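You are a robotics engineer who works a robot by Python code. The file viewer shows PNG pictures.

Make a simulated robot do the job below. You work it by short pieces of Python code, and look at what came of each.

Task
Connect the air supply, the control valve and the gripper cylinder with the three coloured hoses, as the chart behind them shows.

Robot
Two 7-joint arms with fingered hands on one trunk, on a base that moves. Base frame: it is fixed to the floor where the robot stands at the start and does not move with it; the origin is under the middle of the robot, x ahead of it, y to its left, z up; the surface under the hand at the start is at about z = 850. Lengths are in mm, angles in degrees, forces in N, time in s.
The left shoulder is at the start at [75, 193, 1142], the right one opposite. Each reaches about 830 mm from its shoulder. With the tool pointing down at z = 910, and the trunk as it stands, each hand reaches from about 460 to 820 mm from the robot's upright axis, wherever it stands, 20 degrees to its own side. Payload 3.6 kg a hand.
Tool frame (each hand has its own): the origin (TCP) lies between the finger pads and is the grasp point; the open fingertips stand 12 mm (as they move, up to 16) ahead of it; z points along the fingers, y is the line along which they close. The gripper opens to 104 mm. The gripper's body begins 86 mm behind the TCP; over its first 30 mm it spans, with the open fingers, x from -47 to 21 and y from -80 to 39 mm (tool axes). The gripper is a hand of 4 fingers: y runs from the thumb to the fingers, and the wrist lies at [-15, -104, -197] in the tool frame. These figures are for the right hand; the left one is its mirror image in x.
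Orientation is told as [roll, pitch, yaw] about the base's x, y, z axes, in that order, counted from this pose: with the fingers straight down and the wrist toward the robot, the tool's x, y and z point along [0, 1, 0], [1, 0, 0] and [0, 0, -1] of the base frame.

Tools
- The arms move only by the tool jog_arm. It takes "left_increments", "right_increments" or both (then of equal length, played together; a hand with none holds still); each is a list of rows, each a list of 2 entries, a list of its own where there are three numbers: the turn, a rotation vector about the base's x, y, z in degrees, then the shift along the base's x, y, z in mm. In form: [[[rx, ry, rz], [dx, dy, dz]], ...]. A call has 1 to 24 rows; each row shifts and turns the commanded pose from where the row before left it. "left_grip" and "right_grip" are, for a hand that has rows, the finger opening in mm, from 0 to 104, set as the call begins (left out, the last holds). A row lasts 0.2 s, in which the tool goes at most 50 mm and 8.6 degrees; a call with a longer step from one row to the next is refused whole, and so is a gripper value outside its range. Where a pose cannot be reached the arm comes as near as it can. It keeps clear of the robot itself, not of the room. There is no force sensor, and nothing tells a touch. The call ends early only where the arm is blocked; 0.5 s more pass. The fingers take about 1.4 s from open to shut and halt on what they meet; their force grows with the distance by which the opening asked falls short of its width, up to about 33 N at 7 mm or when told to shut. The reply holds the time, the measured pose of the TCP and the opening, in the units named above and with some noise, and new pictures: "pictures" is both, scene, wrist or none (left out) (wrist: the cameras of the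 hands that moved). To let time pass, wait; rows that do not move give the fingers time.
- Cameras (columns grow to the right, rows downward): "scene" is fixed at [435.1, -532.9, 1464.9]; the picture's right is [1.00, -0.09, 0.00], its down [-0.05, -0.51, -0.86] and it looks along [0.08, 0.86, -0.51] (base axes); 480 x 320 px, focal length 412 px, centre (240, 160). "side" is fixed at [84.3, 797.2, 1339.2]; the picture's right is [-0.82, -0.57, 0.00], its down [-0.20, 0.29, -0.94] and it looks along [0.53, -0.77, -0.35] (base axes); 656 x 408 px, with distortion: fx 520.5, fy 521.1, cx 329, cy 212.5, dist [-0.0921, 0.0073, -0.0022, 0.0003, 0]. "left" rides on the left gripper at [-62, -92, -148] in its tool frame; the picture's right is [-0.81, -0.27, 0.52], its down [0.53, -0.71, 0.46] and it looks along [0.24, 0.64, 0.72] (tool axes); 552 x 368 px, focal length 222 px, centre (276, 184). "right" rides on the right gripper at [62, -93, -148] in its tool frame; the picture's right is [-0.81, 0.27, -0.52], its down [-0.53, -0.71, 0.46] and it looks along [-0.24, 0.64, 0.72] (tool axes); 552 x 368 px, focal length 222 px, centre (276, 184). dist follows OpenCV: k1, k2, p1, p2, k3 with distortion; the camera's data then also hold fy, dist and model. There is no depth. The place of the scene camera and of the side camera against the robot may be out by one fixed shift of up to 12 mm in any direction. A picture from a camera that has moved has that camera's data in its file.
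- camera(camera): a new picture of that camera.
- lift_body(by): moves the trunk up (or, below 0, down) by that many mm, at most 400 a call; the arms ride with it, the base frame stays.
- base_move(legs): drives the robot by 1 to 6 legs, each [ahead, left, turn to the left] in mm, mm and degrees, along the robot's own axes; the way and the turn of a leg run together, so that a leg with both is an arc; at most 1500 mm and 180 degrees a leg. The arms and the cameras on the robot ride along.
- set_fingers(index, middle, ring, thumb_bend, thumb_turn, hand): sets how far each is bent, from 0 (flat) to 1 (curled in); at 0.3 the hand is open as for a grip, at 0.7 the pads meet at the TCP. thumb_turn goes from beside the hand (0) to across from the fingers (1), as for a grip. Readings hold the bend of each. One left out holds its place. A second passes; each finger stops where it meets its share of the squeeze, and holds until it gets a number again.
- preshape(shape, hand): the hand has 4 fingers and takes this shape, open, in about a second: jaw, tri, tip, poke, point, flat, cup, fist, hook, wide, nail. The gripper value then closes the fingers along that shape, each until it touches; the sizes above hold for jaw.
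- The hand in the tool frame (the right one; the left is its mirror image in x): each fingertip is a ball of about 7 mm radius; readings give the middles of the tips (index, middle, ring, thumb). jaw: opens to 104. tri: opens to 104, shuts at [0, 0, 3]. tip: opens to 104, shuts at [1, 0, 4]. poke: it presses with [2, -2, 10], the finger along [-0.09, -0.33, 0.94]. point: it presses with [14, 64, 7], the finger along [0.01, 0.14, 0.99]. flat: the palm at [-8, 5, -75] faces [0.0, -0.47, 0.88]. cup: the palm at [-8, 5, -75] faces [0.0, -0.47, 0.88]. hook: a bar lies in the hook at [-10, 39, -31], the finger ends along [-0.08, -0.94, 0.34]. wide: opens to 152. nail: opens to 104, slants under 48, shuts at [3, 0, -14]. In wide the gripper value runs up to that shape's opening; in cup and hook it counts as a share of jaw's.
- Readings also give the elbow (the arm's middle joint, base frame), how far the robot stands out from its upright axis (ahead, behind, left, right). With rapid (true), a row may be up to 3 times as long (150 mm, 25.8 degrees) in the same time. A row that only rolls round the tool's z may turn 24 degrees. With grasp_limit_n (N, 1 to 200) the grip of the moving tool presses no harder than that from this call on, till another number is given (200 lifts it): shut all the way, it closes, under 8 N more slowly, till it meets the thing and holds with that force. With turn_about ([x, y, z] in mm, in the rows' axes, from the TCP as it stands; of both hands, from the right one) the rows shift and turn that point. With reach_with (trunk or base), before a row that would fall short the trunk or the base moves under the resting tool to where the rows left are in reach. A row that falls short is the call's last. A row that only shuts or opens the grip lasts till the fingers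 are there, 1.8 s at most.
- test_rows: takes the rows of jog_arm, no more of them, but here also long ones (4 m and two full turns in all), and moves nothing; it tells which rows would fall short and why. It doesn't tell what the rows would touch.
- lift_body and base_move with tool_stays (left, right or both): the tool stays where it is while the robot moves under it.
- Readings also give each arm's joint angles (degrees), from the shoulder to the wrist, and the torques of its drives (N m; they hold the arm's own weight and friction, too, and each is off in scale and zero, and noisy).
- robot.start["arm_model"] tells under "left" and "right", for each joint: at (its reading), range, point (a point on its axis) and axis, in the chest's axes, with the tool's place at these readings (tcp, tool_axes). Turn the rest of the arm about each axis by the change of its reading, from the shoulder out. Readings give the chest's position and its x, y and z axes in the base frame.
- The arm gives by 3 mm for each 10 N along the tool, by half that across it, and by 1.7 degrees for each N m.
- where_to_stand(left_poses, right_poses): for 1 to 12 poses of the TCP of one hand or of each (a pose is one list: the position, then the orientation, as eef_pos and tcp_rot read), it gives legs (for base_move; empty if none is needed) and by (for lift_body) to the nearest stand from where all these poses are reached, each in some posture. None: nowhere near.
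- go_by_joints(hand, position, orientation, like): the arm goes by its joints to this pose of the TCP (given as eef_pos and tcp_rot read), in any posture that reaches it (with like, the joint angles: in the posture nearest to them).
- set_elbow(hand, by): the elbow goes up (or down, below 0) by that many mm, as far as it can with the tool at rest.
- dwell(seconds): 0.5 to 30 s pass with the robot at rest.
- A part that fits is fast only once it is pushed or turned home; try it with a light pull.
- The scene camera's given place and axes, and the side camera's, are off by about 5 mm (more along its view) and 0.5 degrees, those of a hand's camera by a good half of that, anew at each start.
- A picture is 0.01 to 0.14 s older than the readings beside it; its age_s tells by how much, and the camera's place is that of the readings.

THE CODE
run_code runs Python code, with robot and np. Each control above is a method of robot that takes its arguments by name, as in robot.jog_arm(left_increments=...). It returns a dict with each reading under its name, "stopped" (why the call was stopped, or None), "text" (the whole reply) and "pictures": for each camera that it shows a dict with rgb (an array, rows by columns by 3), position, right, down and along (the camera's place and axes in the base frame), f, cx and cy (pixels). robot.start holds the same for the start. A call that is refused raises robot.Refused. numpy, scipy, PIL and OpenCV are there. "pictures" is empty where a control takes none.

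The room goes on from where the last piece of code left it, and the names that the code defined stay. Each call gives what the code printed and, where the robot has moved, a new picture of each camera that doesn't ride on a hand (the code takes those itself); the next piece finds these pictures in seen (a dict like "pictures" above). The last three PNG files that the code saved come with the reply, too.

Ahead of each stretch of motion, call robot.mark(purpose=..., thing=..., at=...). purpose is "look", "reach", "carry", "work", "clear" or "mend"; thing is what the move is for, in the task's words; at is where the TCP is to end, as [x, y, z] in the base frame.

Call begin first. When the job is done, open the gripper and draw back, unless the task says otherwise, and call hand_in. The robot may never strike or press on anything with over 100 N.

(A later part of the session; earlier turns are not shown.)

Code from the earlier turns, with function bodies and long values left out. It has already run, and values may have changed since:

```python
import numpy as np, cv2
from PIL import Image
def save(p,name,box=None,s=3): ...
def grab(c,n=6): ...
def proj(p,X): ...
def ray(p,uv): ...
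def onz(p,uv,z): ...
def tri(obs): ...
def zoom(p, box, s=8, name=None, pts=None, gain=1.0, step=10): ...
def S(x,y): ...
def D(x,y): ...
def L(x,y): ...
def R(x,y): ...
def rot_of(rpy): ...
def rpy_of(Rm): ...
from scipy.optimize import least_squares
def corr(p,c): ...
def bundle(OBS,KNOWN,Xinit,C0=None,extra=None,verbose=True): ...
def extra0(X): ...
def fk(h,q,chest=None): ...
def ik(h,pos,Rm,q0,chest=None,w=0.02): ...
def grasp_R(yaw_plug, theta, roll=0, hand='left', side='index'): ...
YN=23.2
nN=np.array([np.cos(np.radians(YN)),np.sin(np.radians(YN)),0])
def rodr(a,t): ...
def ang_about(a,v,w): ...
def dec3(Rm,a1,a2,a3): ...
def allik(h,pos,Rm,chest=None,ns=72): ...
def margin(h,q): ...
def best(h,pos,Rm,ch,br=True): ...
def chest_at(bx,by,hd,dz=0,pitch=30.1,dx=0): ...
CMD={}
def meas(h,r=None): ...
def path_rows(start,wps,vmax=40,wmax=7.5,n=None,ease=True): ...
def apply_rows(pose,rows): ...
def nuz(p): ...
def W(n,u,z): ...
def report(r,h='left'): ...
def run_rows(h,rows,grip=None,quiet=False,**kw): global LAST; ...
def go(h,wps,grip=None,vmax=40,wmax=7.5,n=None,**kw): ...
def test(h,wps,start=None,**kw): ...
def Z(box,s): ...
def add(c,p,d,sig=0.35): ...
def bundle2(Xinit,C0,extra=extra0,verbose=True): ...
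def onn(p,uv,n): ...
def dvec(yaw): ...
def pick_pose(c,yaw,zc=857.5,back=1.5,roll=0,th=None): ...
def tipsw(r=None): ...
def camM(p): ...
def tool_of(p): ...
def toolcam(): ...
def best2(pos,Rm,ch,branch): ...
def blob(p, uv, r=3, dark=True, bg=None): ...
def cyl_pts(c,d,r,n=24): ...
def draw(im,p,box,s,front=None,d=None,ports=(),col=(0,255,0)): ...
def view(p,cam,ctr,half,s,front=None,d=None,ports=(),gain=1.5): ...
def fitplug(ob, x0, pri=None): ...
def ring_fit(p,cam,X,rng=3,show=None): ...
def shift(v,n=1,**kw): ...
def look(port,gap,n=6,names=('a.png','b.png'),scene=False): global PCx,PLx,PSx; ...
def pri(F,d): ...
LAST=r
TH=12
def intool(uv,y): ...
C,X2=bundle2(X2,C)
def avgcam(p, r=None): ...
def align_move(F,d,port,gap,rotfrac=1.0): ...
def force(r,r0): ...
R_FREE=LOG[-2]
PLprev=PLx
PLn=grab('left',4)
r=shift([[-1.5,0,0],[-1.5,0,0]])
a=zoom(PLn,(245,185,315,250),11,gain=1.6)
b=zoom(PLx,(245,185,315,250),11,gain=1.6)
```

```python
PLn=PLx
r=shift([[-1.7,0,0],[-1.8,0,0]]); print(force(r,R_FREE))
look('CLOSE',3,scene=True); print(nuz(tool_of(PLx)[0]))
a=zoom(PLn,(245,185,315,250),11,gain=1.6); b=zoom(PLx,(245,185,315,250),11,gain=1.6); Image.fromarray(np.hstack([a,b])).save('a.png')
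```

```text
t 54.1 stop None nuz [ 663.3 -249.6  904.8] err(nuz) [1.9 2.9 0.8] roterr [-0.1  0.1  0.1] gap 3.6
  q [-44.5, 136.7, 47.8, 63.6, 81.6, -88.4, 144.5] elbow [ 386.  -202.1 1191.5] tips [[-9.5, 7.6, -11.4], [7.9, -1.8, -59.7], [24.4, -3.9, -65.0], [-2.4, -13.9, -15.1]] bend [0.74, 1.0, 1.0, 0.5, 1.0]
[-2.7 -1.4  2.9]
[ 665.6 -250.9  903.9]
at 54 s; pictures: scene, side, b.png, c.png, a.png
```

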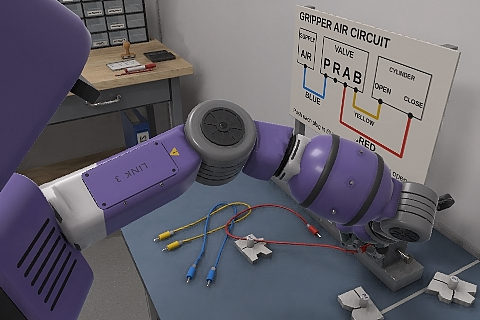

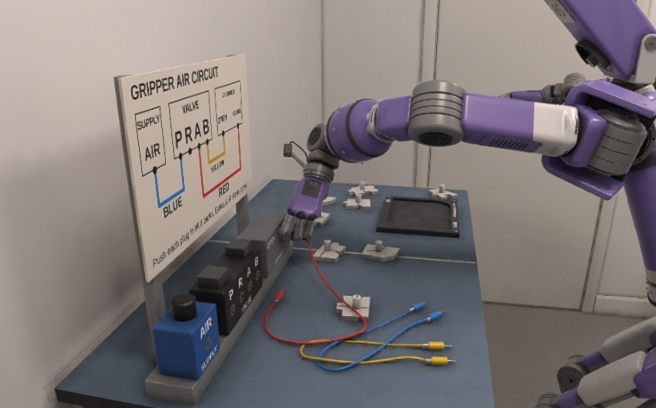

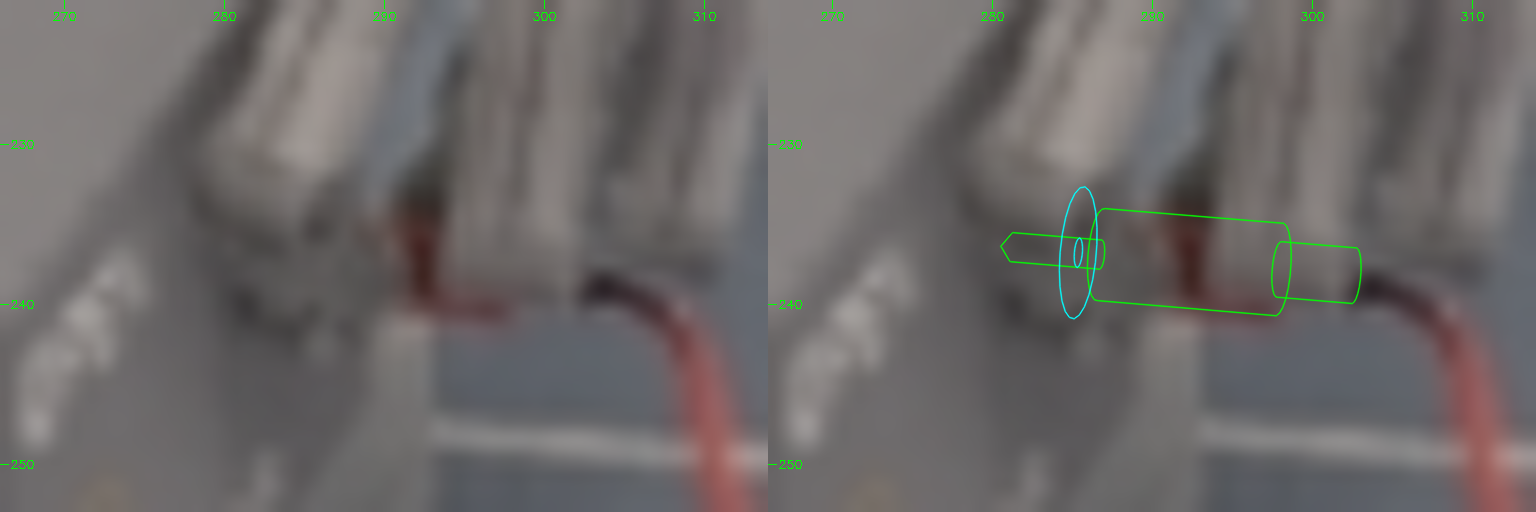

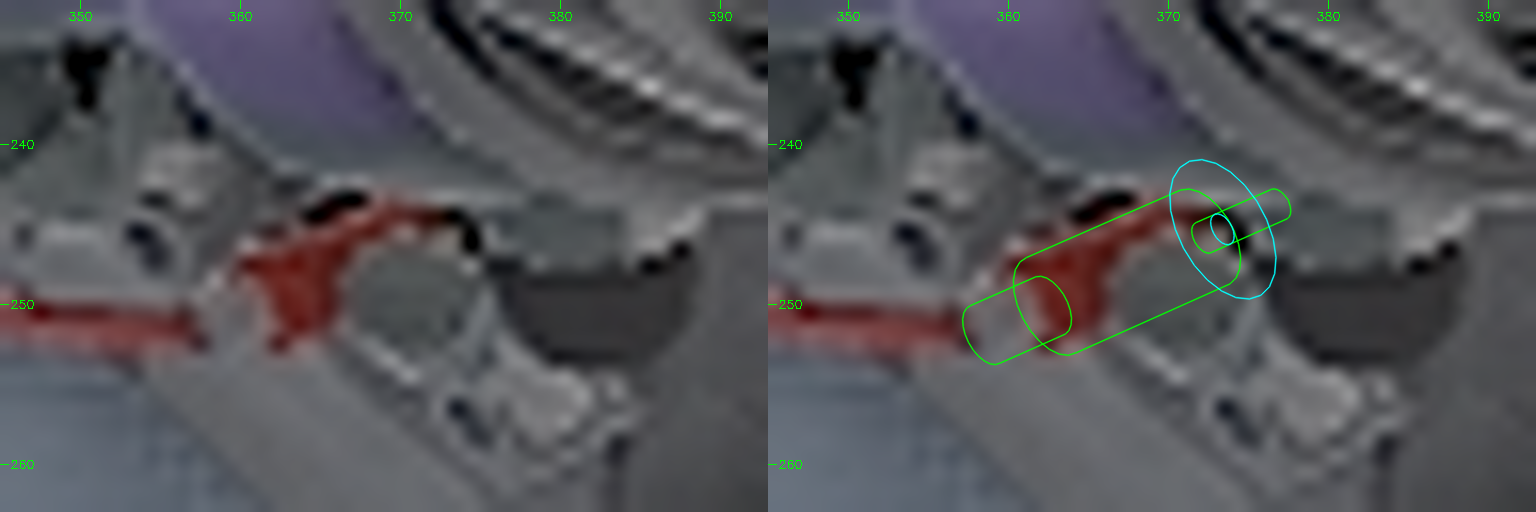

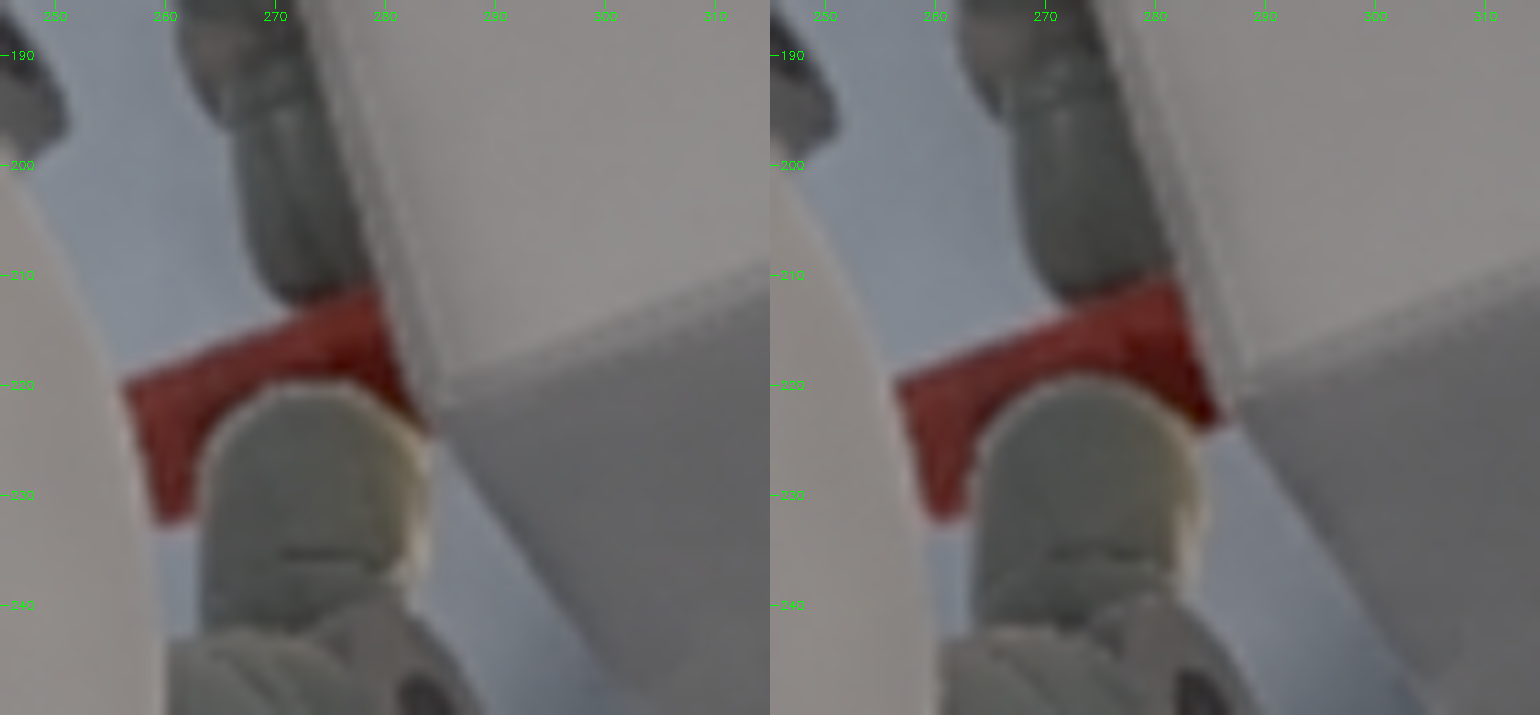

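```python
robot.mark(purpose="work",thing="red hose plug in CLOSE: press home from its shoulder",at=W(646,-252,899).round().tolist())
r=shift([[1,0,0],[0,0,0],[-3,0,0],[-8,0,-2],[-6,0,-2.5]],grip=20,grasp_limit_n=14)
print([nuz(t) for t in tipsw()[[0,3]]])
R_FREE=r
PLf=grab('left',8); PSf=grab('side',8); PCf=grab('scene',8); PLf2=avgcam(PLf)
Fe=X2['CLOSE']-5*nN
a=view(PLf2,'left',Fe-10*nN,(40,28),10,Fe,nN,[X2['CLOSE']]); b=view(PSf,'side',Fe-8*nN,(24,16),16,Fe,nN,[X2['CLOSE']]); c=view(PCf,'scene',Fe-8*nN,(24,16),16,Fe,nN,[X2['CLOSE']])
Image.fromarray(np.hstack(a)).save('a.png'); Image.fromarray(np.hstack(b)).save('b.png'); Image.fromarray(np.hstack(c)).save('c.png')
```

```text
t 56.4 stop None nuz [ 645.6 -250.   900. ] err(nuz) [0.2 2.4 0.5] roterr [0. 0. 0.] gap 20.8
  q [-42.7, 134.3, 46.9, 70.5, 80.6, -89.0, 148.5] elbow [ 379.8 -186.5 1195. ] tips [[-3.3, 17.4, -13.9], [8.4, -4.1, -46.8], [25.8, -7.2, -55.9], [-3.2, -17.3, -15.2]] bend [0.72, 0.93, 0.95, 0.5, 1.0]
[array([ 645. , -232.7,  914.3]), array([ 646.1, -267.3,  915.5])]
pose cam [ 646.3 -251.7  900.1] reply [ 645.6 -250.   900. ] cmd [ 645.4 -252.5  899.5]
at 56 s; pictures: scene, side, a.png, b.png, c.png
```

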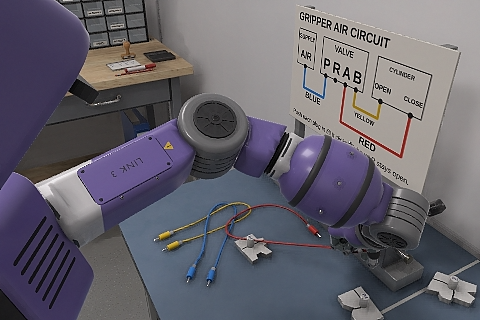

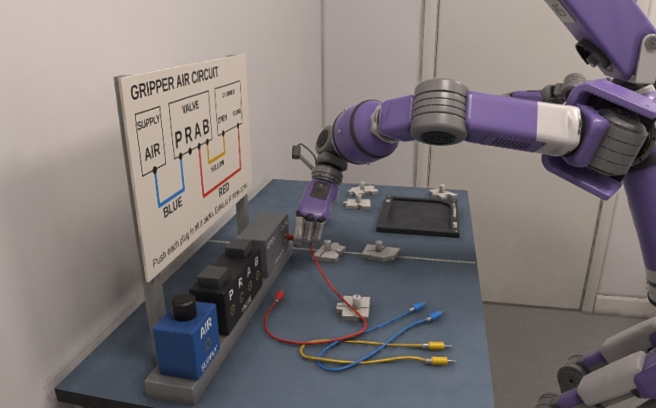

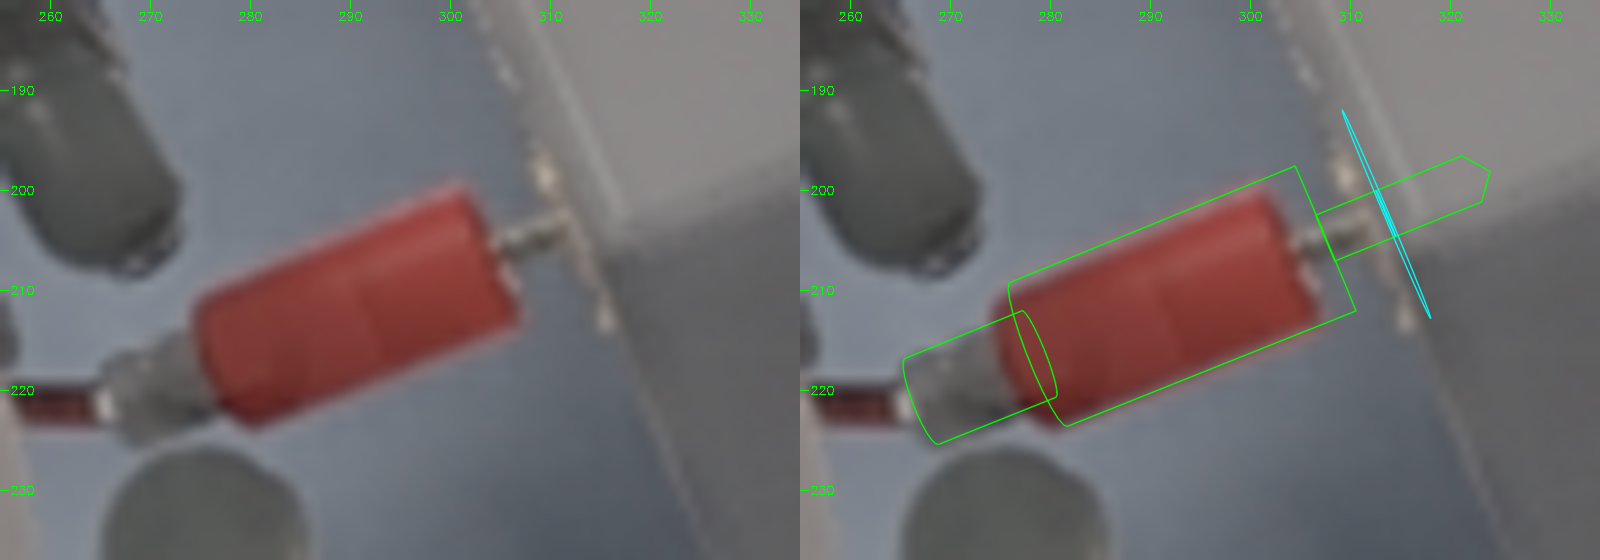

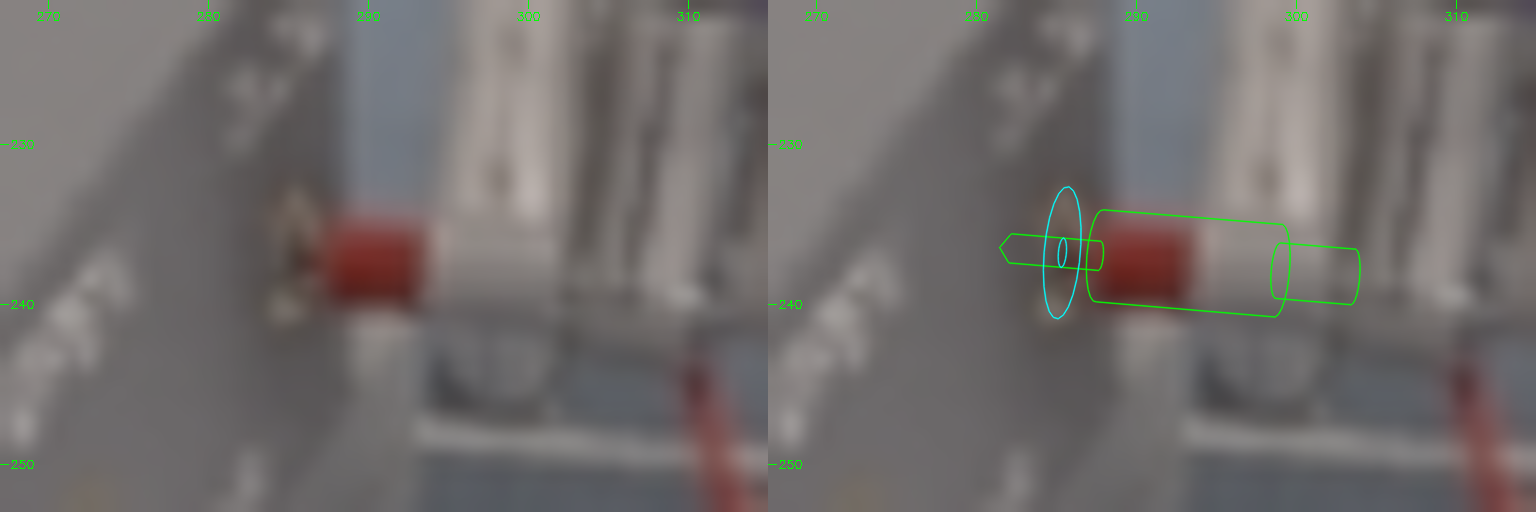

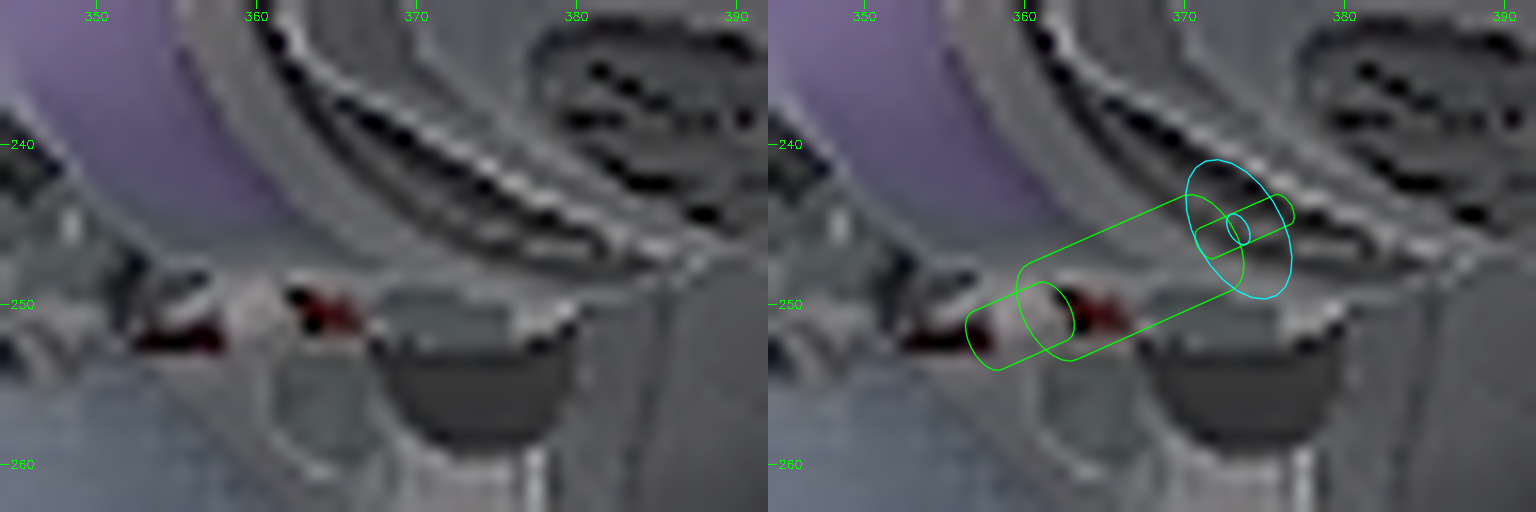

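```python
r=shift([[0,-0.8,0.3]],grip=0,grasp_limit_n=12)
print(force(r,R_FREE)); PLg=grab('left',4)
r=shift([[2,0,0],[2,0,0]]); print(force(r,R_FREE)); PLh=grab('left',4); print(nuz(tool_of(PLh)[0]))
a=zoom(PLg,(245,180,325,250),10,gain=1.6); b=zoom(PLh,(245,180,325,250),10,gain=1.6); Image.fromarray(np.hstack([a,b])).save('a.png')
```

```text
t 57.9 stop None nuz [ 646.3 -252.3  899.5] err(nuz) [ 0.8  1.  -0.3] roterr [ 0.   0.  -0.1] gap 4.3
  q [-42.7, 134.5, 47.0, 70.3, 80.7, -89.1, 148.4] elbow [ 383.8 -190.4 1196.2] tips [[-4.4, 6.5, -14.4], [8.7, -4.4, -51.8], [25.5, -7.7, -60.5], [-2.7, -11.4, -15.8]] bend [0.76, 0.96, 0.98, 0.5, 1.0]
[0.2 0.1 0.3]
t 58.8 stop None nuz [ 647.5 -251.3  900.6] err(nuz) [-2.   2.   0.8] roterr [0.1 0.1 0. ] gap 3.6
  q [-43.0, 134.8, 47.0, 69.5, 80.9, -89.0, 148.0] elbow [ 385.3 -193.  1193. ] tips [[-5.3, 7.6, -13.9], [8.0, -2.9, -58.0], [25.5, -5.1, -65.2], [-2.3, -11.4, -16.5]] bend [0.76, 1.0, 1.0, 0.5, 1.0]
[ 6.3 -1.7 -0. ]
[ 648.3 -252.   900.4]
at 59 s; pictures: scene, side, a.png
```

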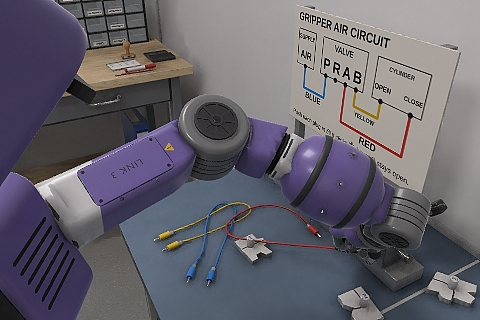

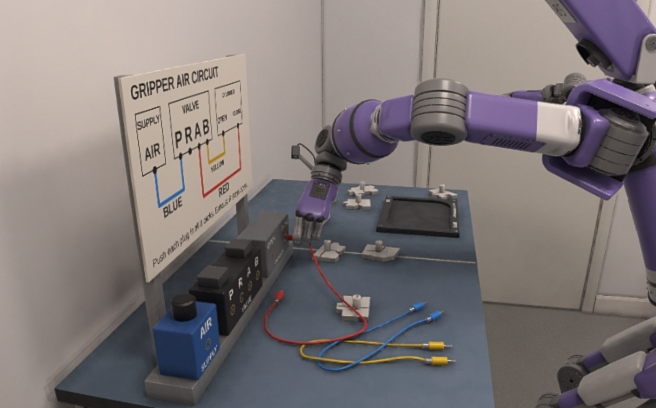

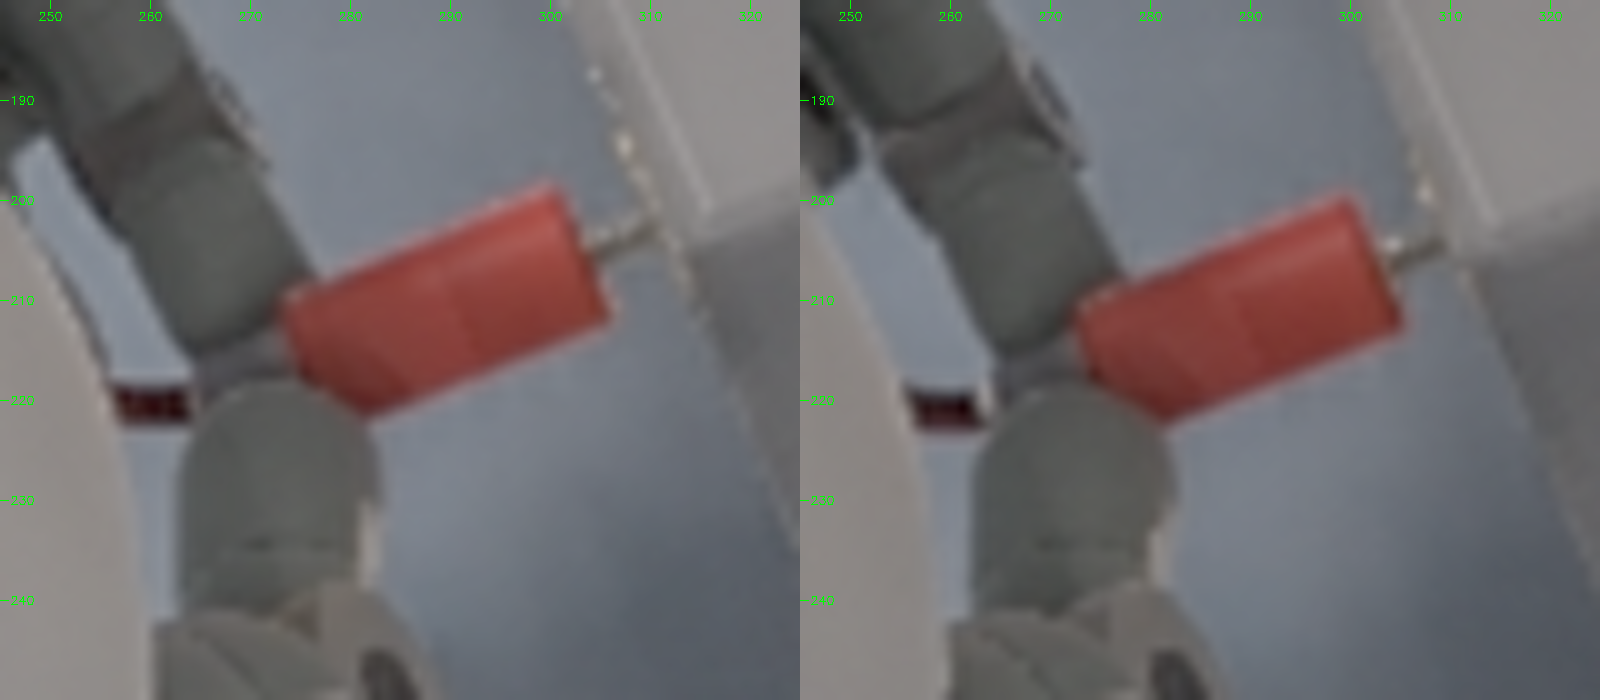

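```python
ims=[];
for i in range(3):
    r=shift([[1.3,0,0],[1.3,0,0]],quiet=True); f=force(r,R_FREE); p=grab('left',3); print(i,f,nuz(meas('left')[0]),nuz(tool_of(p)[0]),nuz(CMD['left'][0]),r['left_fingertips'][0],r['left_fingertips'][3],r['left_finger_gap'])
    ims.append(zoom(p,(245,180,325,250),7,gain=1.6))
    if tool_of(p)[0]@nN>653 or f[0]>30: break
Image.fromarray(np.hstack(ims)).save('a.png')
```

```text
0 [10.  -1.2 -0.7] [ 649.4 -251.3  901.5] [ 650.4 -251.2  900.4] [ 652.  -253.3  899.8] [-4.0, 7.5, -13.8] [-2.3, -11.4, -16.5] 3.5
1 [ 8.6 -1.3  0.2] [ 652.3 -250.5  900.2] [ 652.9 -250.7  899.4] [ 654.6 -253.3  899.8] [-4.0, 7.5, -13.8] [-2.3, -11.4, -16.5] 3.5
2 [10.9 -1.2 -0.1] [ 653.5 -250.7  899.8] [ 654.  -251.1  900.9] [ 657.2 -253.3  899.8] [-4.0, 7.5, -13.8] [-2.3, -11.4, -16.5] 3.5
at 61 s; pictures: scene, side, a.png
```

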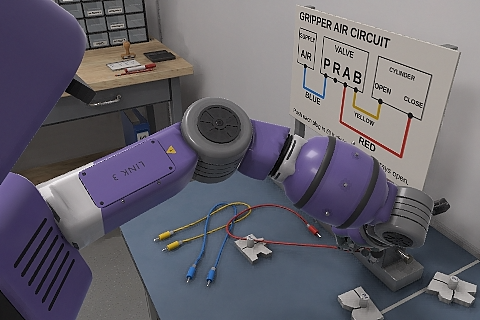

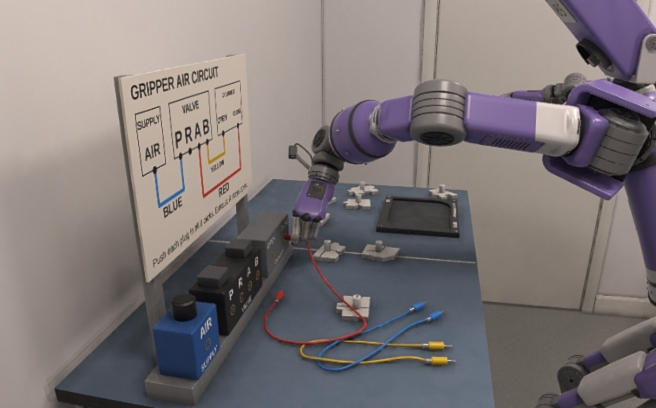

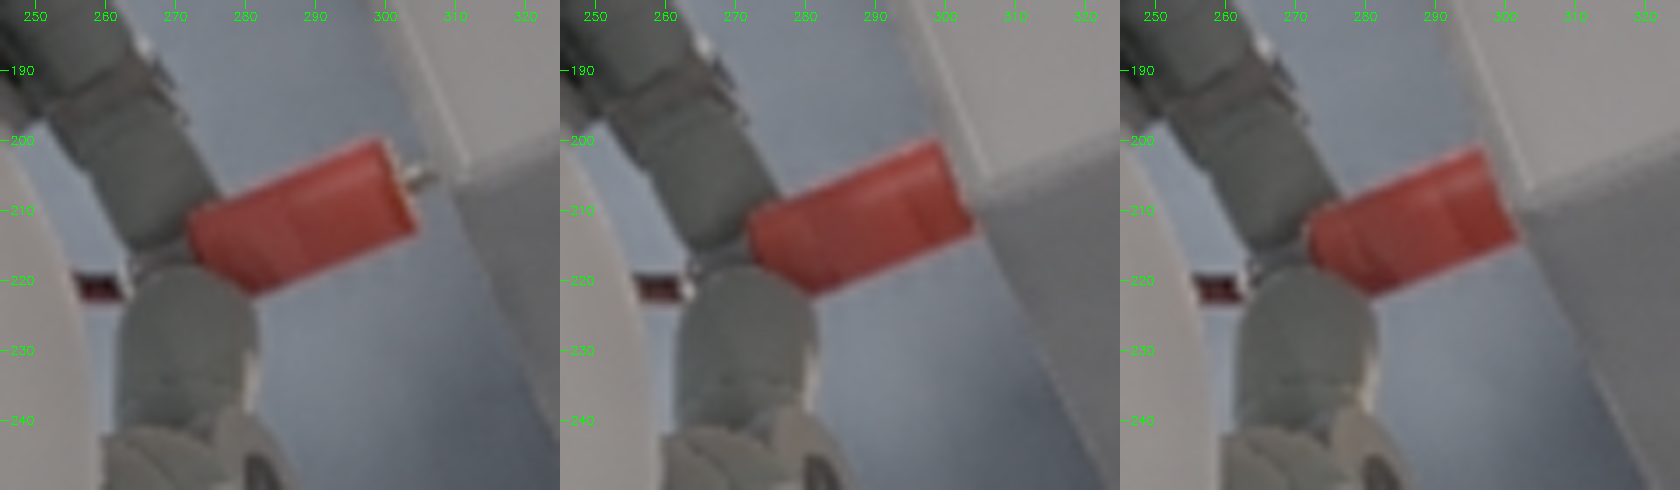

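```python
def st_(tag,n=3):
    r=LAST; f=force(r,R_FREE); p=grab('left',n); print(tag,'F',f,'reply',nuz(meas('left')[0]),'cam',nuz(tool_of(p)[0]),'cmd',nuz(CMD['left'][0]),r['left_fingertips'][0],r['left_fingertips'][3],r['left_finger_gap']); return p
ims=[]
r=shift([[2,0.5,0]],quiet=True); ims.append(zoom(st_('press'),(245,180,325,250),7,gain=1.6)); pc1=grab('scene',4)
r=shift([[-3.5,0.5,0],[-3.5,0,0],[-2,0,0],[-1.5,0,0]],quiet=True); ims.append(zoom(st_('pull'),(245,180,325,250),7,gain=1.6)); pc2=grab('scene',4)
Image.fromarray(np.hstack(ims)).save('a.png')
Image.fromarray(np.hstack([zoom(p,(345,235,385,265),18,gain=1.5) for p in (pc1,pc2)])).save('b.png')
```

```text
press F [14.3 -1.  -0.4] reply [ 654.  -250.6  900. ] cam [ 654.5 -251.   901.1] cmd [ 659.2 -252.8  899.8] [-4.0, 7.5, -13.8] [-0.9, -11.4, -15.5] 3.5
pull F [-6.   0.2  1.3] reply [ 651.1 -251.5  899.9] cam [ 652.4 -251.9  899.8] cmd [ 648.7 -252.3  899.8] [-4.1, 6.0, -14.4] [-2.9, -11.8, -15.2] 2.9
at 62 s; pictures: scene, side, a.png, b.png
```

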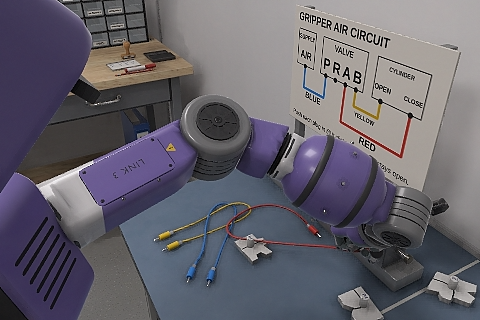

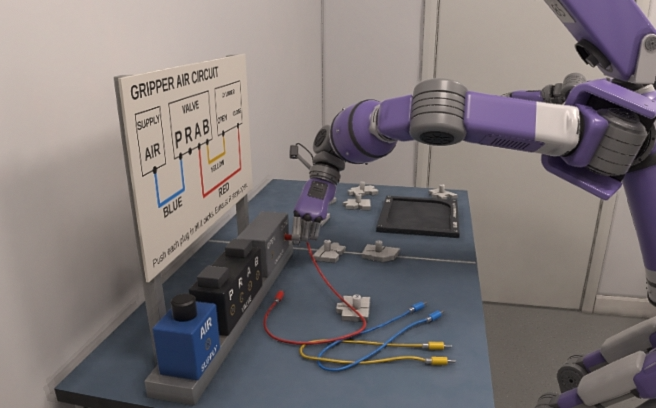

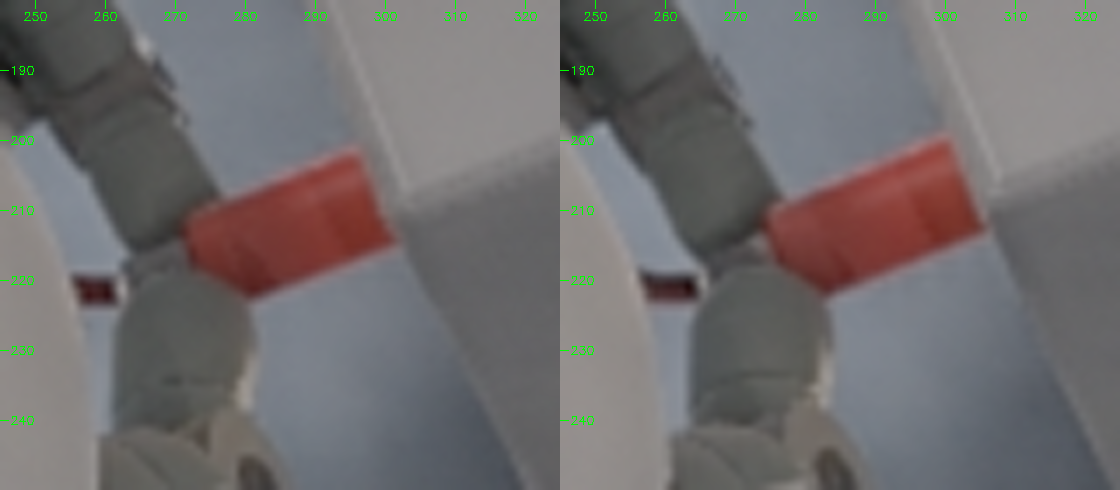

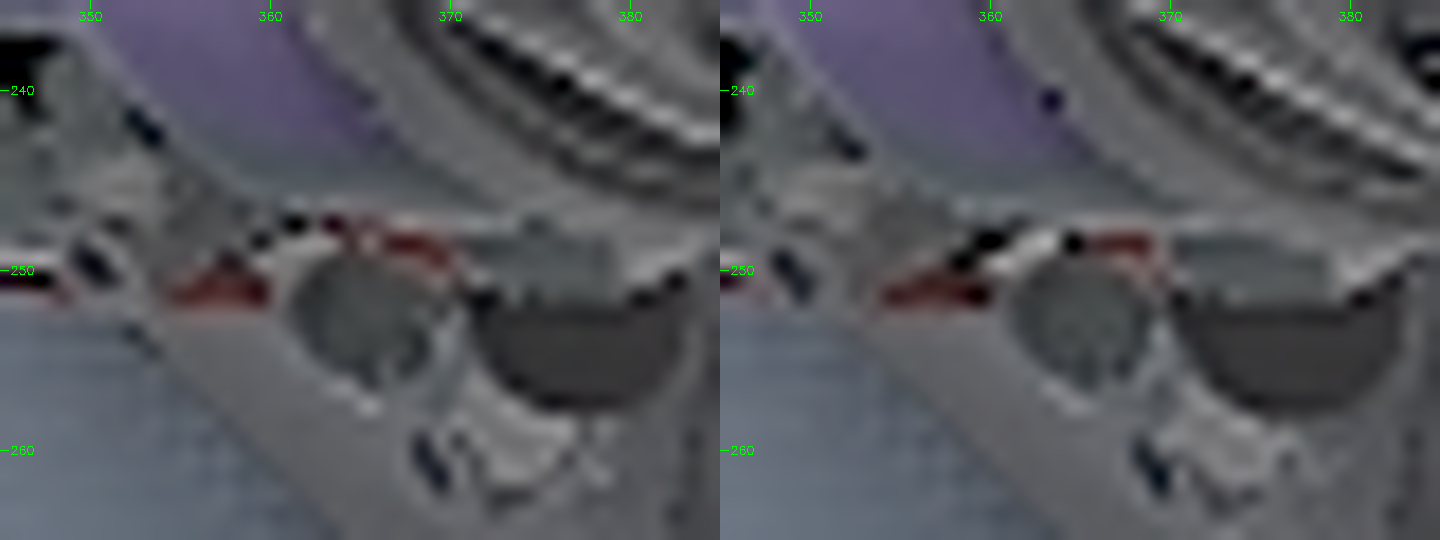

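```python
robot.mark(purpose="clear",thing="red hose plug in CLOSE",at=W(645,-252,935).round().tolist())
r=shift([[3,0,0],[0,0,0]],grip=22,quiet=True)
p,Rm=CMD['left']
wps=[(W(648,-251,925),Rm),(W(612,-195,945),grasp_R(YN-35,TH)),(W(610,-107,908),grasp_R(YN-86,TH))]
test('left',wps)
robot.mark(purpose="reach",thing="red hose, second plug",at=wps[-1][0].round().tolist())
r=go('left',wps,grip=22)
r=robot.set_fingers(index=0.3,hand='left'); LAST=r; report(r)
print([nuz(t) for t in tipsw()[[0,3]]])
PLa=grab('left',6); PSa=grab('side',6); PCa=grab('scene',6)
zoom(PLa,(200,80,480,300),5,'a.png',gain=1.4)
zoom(PSa,(240,205,380,345),9,'b.png',gain=1.4)
zoom(PCa,(240,170,400,290),9,'c.png',gain=1.4)
```

```text
14 rows: every row is in reach
left fingertips at the last pose, as now bent (base frame): [[620.0, 153.0, 921.0], [590.0, 158.0, 953.0], [580.0, 172.0, 957.0], [584.0, 135.0, 923.0]]
t 66.5 stop None nuz [ 610.7 -105.2  908.7] err(nuz) [0.7 1.8 0.7] roterr [-0.1 -0.1 -0.3] gap 22.9
  q [-11.8, 79.1, 42.3, 88.7, 74.8, -51.8, 30.9] elbow [ 224.3   19.5 1101.9] tips [[-2.0, 19.1, -12.5], [9.2, -4.1, -46.6], [25.3, -7.3, -54.8], [-4.2, -19.2, -15.8]] bend [0.71, 0.93, 0.95, 0.5, 1.0]
t 67.7 stop None nuz [ 610.5 -105.3  908.9] err(nuz) [0.5 1.7 0.9] roterr [-0.1 -0.1 -0.2] gap 20.5
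  q [-11.8, 79.0, 42.4, 88.8, 74.6, -51.9, 31.2] elbow [ 222.1   19.7 1100.8] tips [[-6.1, 16.2, -8.2], [9.2, -4.1, -46.6], [25.3, -7.3, -54.8], [-4.2, -19.2, -15.8]] bend [0.71, 0.93, 0.95, 0.5, 1.0]
[array([ 626.9, -108.5,  918.2]), array([ 591.3, -107.4,  925.2])]
at 68 s; pictures: scene, side, a.png, b.png, c.png
```

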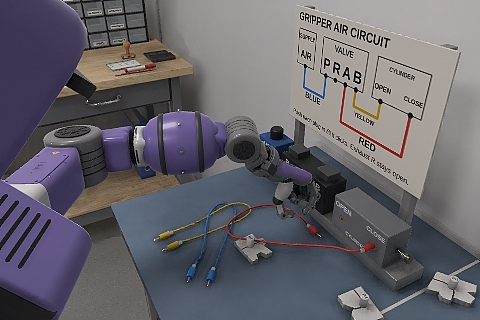

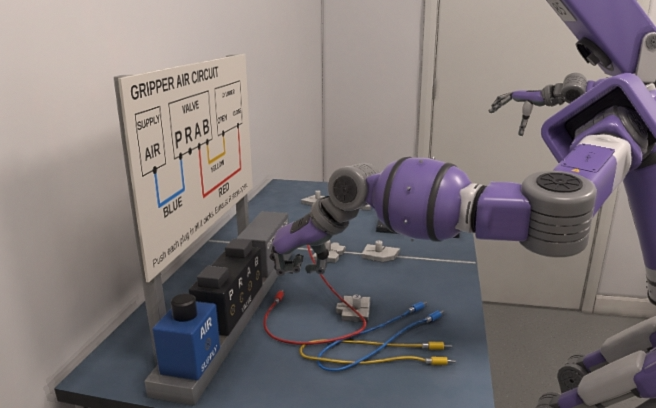

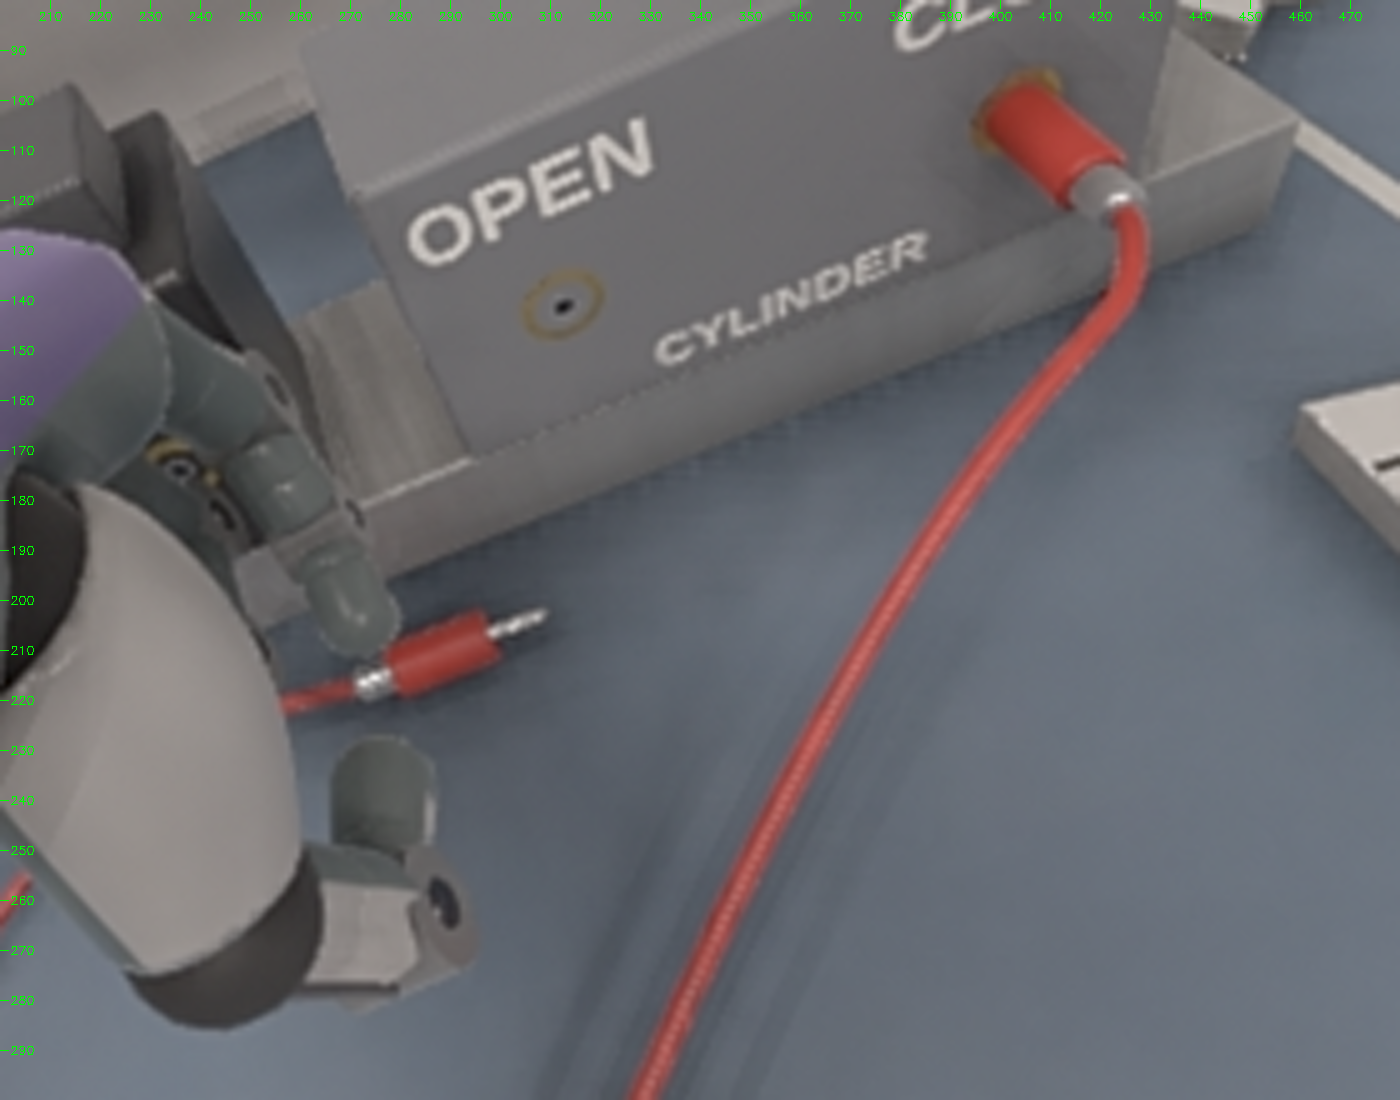

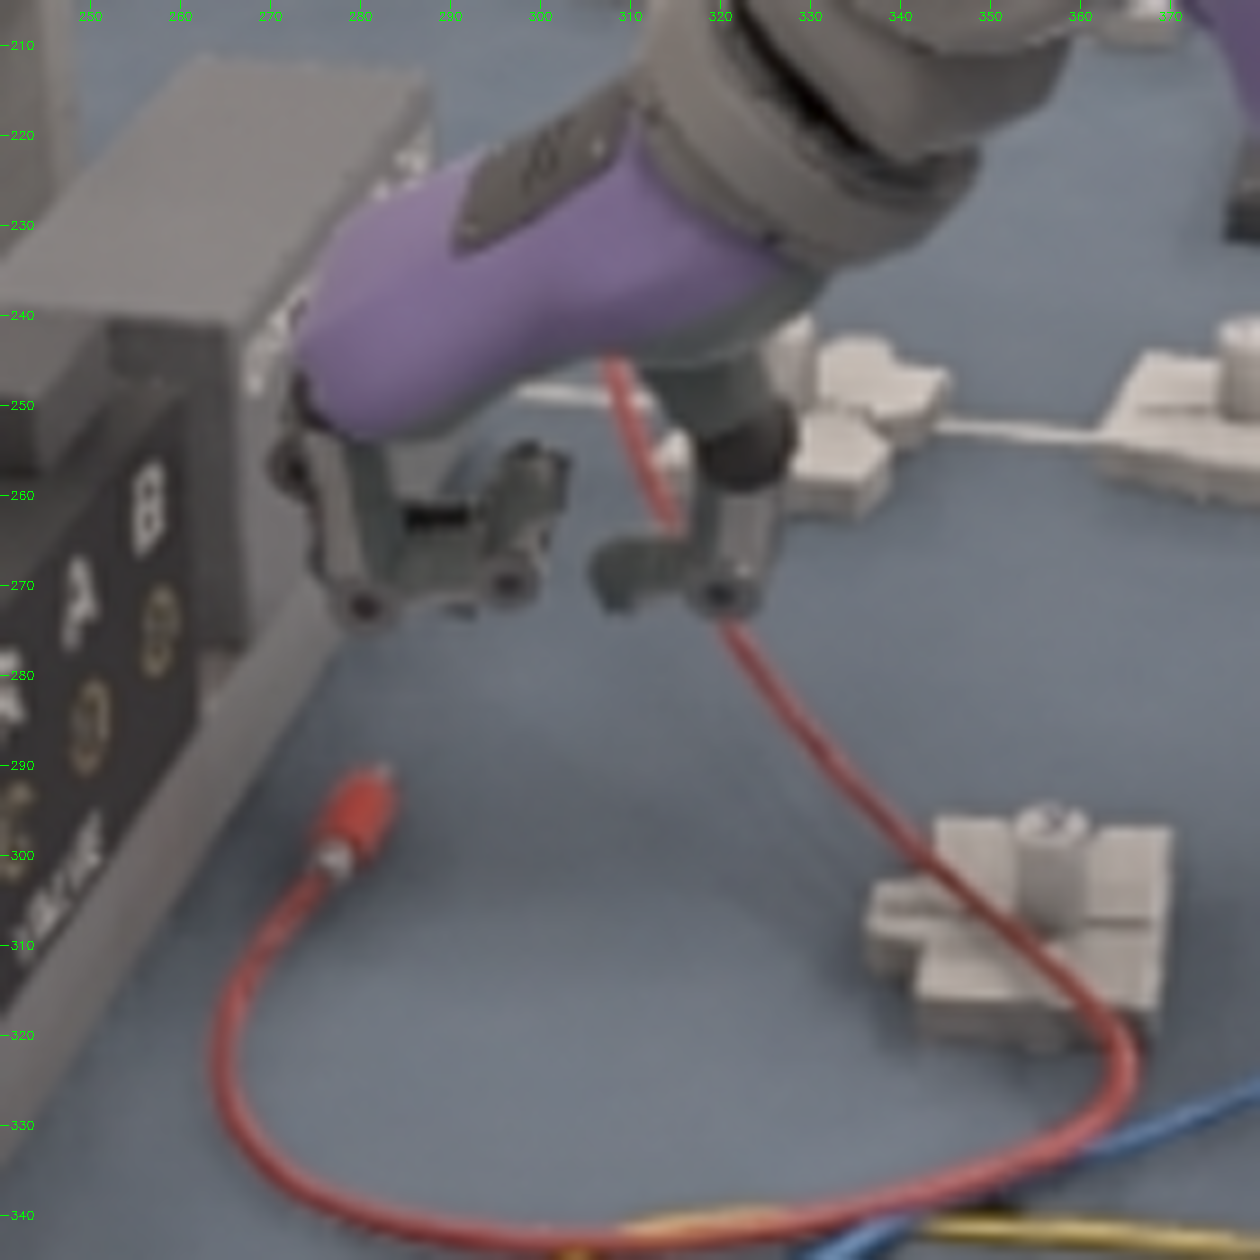

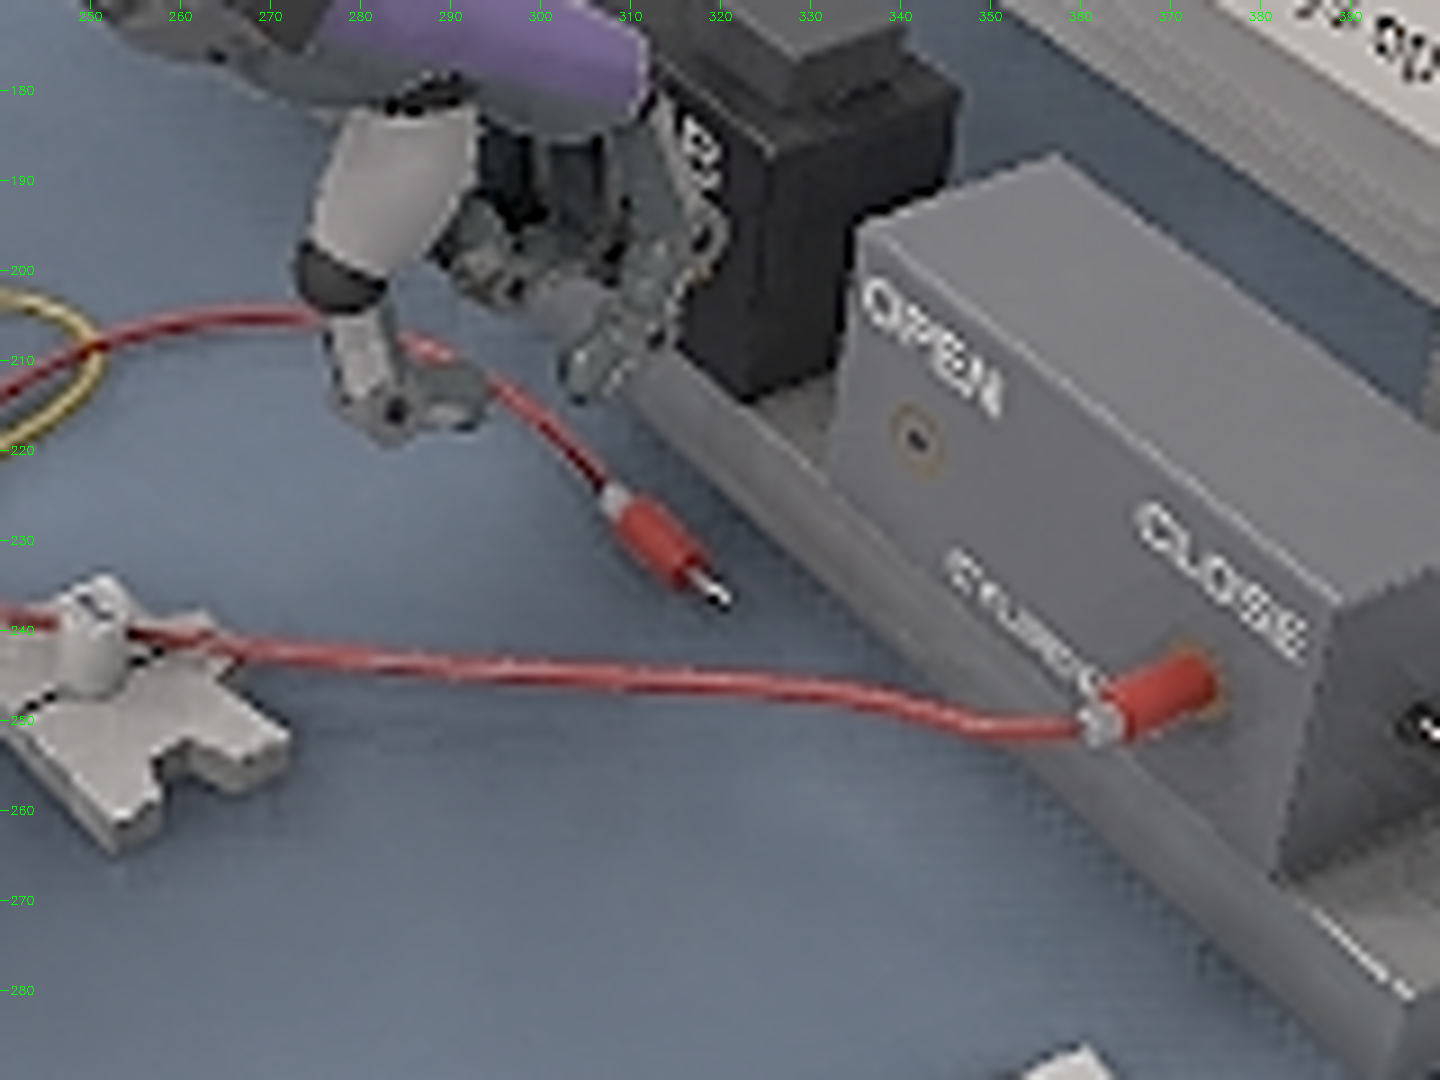

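```python
print(LAST['text'][:400])
qL=corr(avgcam(PLa),C['left']); qS=corr(PSa,C['side']); qC=corr(PCa,C['scene'])
zl=Z((200,80),5); zs=Z((240,205),9); zc=Z((240,170),9)
print(blob(PLa,zl(563,305))-proj(qL,X2['OPEN'])[0],blob(PLa,zl(180,469),r=2)-proj(qL,X2['B'])[0])
def fitlying(ob,x0,yaw0,z=855.3):
    def f(x):
        d=dvec(x[3]); return np.concatenate([((proj(q,x[:3]+s_*d)[0]-uv)/np.array(sg)) for q,s_,uv,sg in ob]+[[(x[2]-z)/0.7]])
    s=least_squares(f,np.concatenate([x0,[yaw0]])); x=s.x; print('front',nuz(x[:3]),'yaw rel',round(x[3]-YN,1),'collar',nuz(x[:3]-26.6*dvec(x[3])),'res',s.fun.round(1)); return x[:3],x[3]
ob=[(qL,0,zl(493,635),.4),(qL,14,zl(548,612),.5),(qL,-11,zl(441,654),.4),(qL,-26.5,zl(373,683),.4),(qC,-11,zc(660,543),.4),(qC,-26.5,zc(615,497),.5),(qS,-26.5,zs(335,860),.5)]
Fr2,yr2=fitlying(ob,W(652,-125,856),YN-88)
r=robot.set_fingers(index=0.3,hand='left'); LAST=r; report(r); print([nuz(t) for t in tipsw()[[0,3]]])
```

```text
time: 67.7
left_eef_pos: [602.6, 143.7, 908.9]
left_tcp_rot: [-12.1, -0.1, 27.0]
left_finger_gap: 20.5
left_shape: fingers
left_bend: [0.71, 0.93, 0.95, 0.5, 1.0]
left_fingertips: [[-6.1, 16.2, -8.2], [9.2, -4.1, -46.6], [25.3, -7.3, -54.8], [-4.2, -19.2, -15.8]]
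left_joint angles: [-11.8, 79.0, 42.4, 88.8, 74.6, -51.9, 31.2]
left_joint torques: [5.55, 12.49, 8.03, -0.04, -0.07, 0.83, -0.12]
left_
pose cam [ 611.1 -105.7  908.5] reply [ 610.5 -105.3  908.9] cmd [ 610. -107.  908.]
[-0.54961147  0.51896883] [-0.2940457   0.58042452]
front [ 652.  -121.7  855.7] yaw rel -89.1 collar [651.6 -95.2 855.7] res [-3.   0.7 -1.2  0.4  0.6  0.3  3.3 -1.6 -1.  -0.9  0.6  1.6  0.5 -0.1
  0.6]
t 69.0 stop None nuz [ 610.5 -105.3  909. ] err(nuz) [0.5 1.7 1. ] roterr [-0.1 -0.1 -0.2] gap 27.7
  q [-11.8, 79.1, 42.4, 88.8, 74.6, -51.9, 31.2] elbow [ 222.1   19.7 1100.8] tips [[-4.9, 22.2, -3.3], [9.2, -4.1, -46.6], [25.3, -7.3, -54.8], [-4.2, -19.2, -15.8]] bend [0.64, 0.93, 0.95, 0.5, 1.0]
[array([ 632.9, -107.9,  913.3]), array([ 591.3, -107.4,  925.3])]
at 69 s; pictures: scene, side
```

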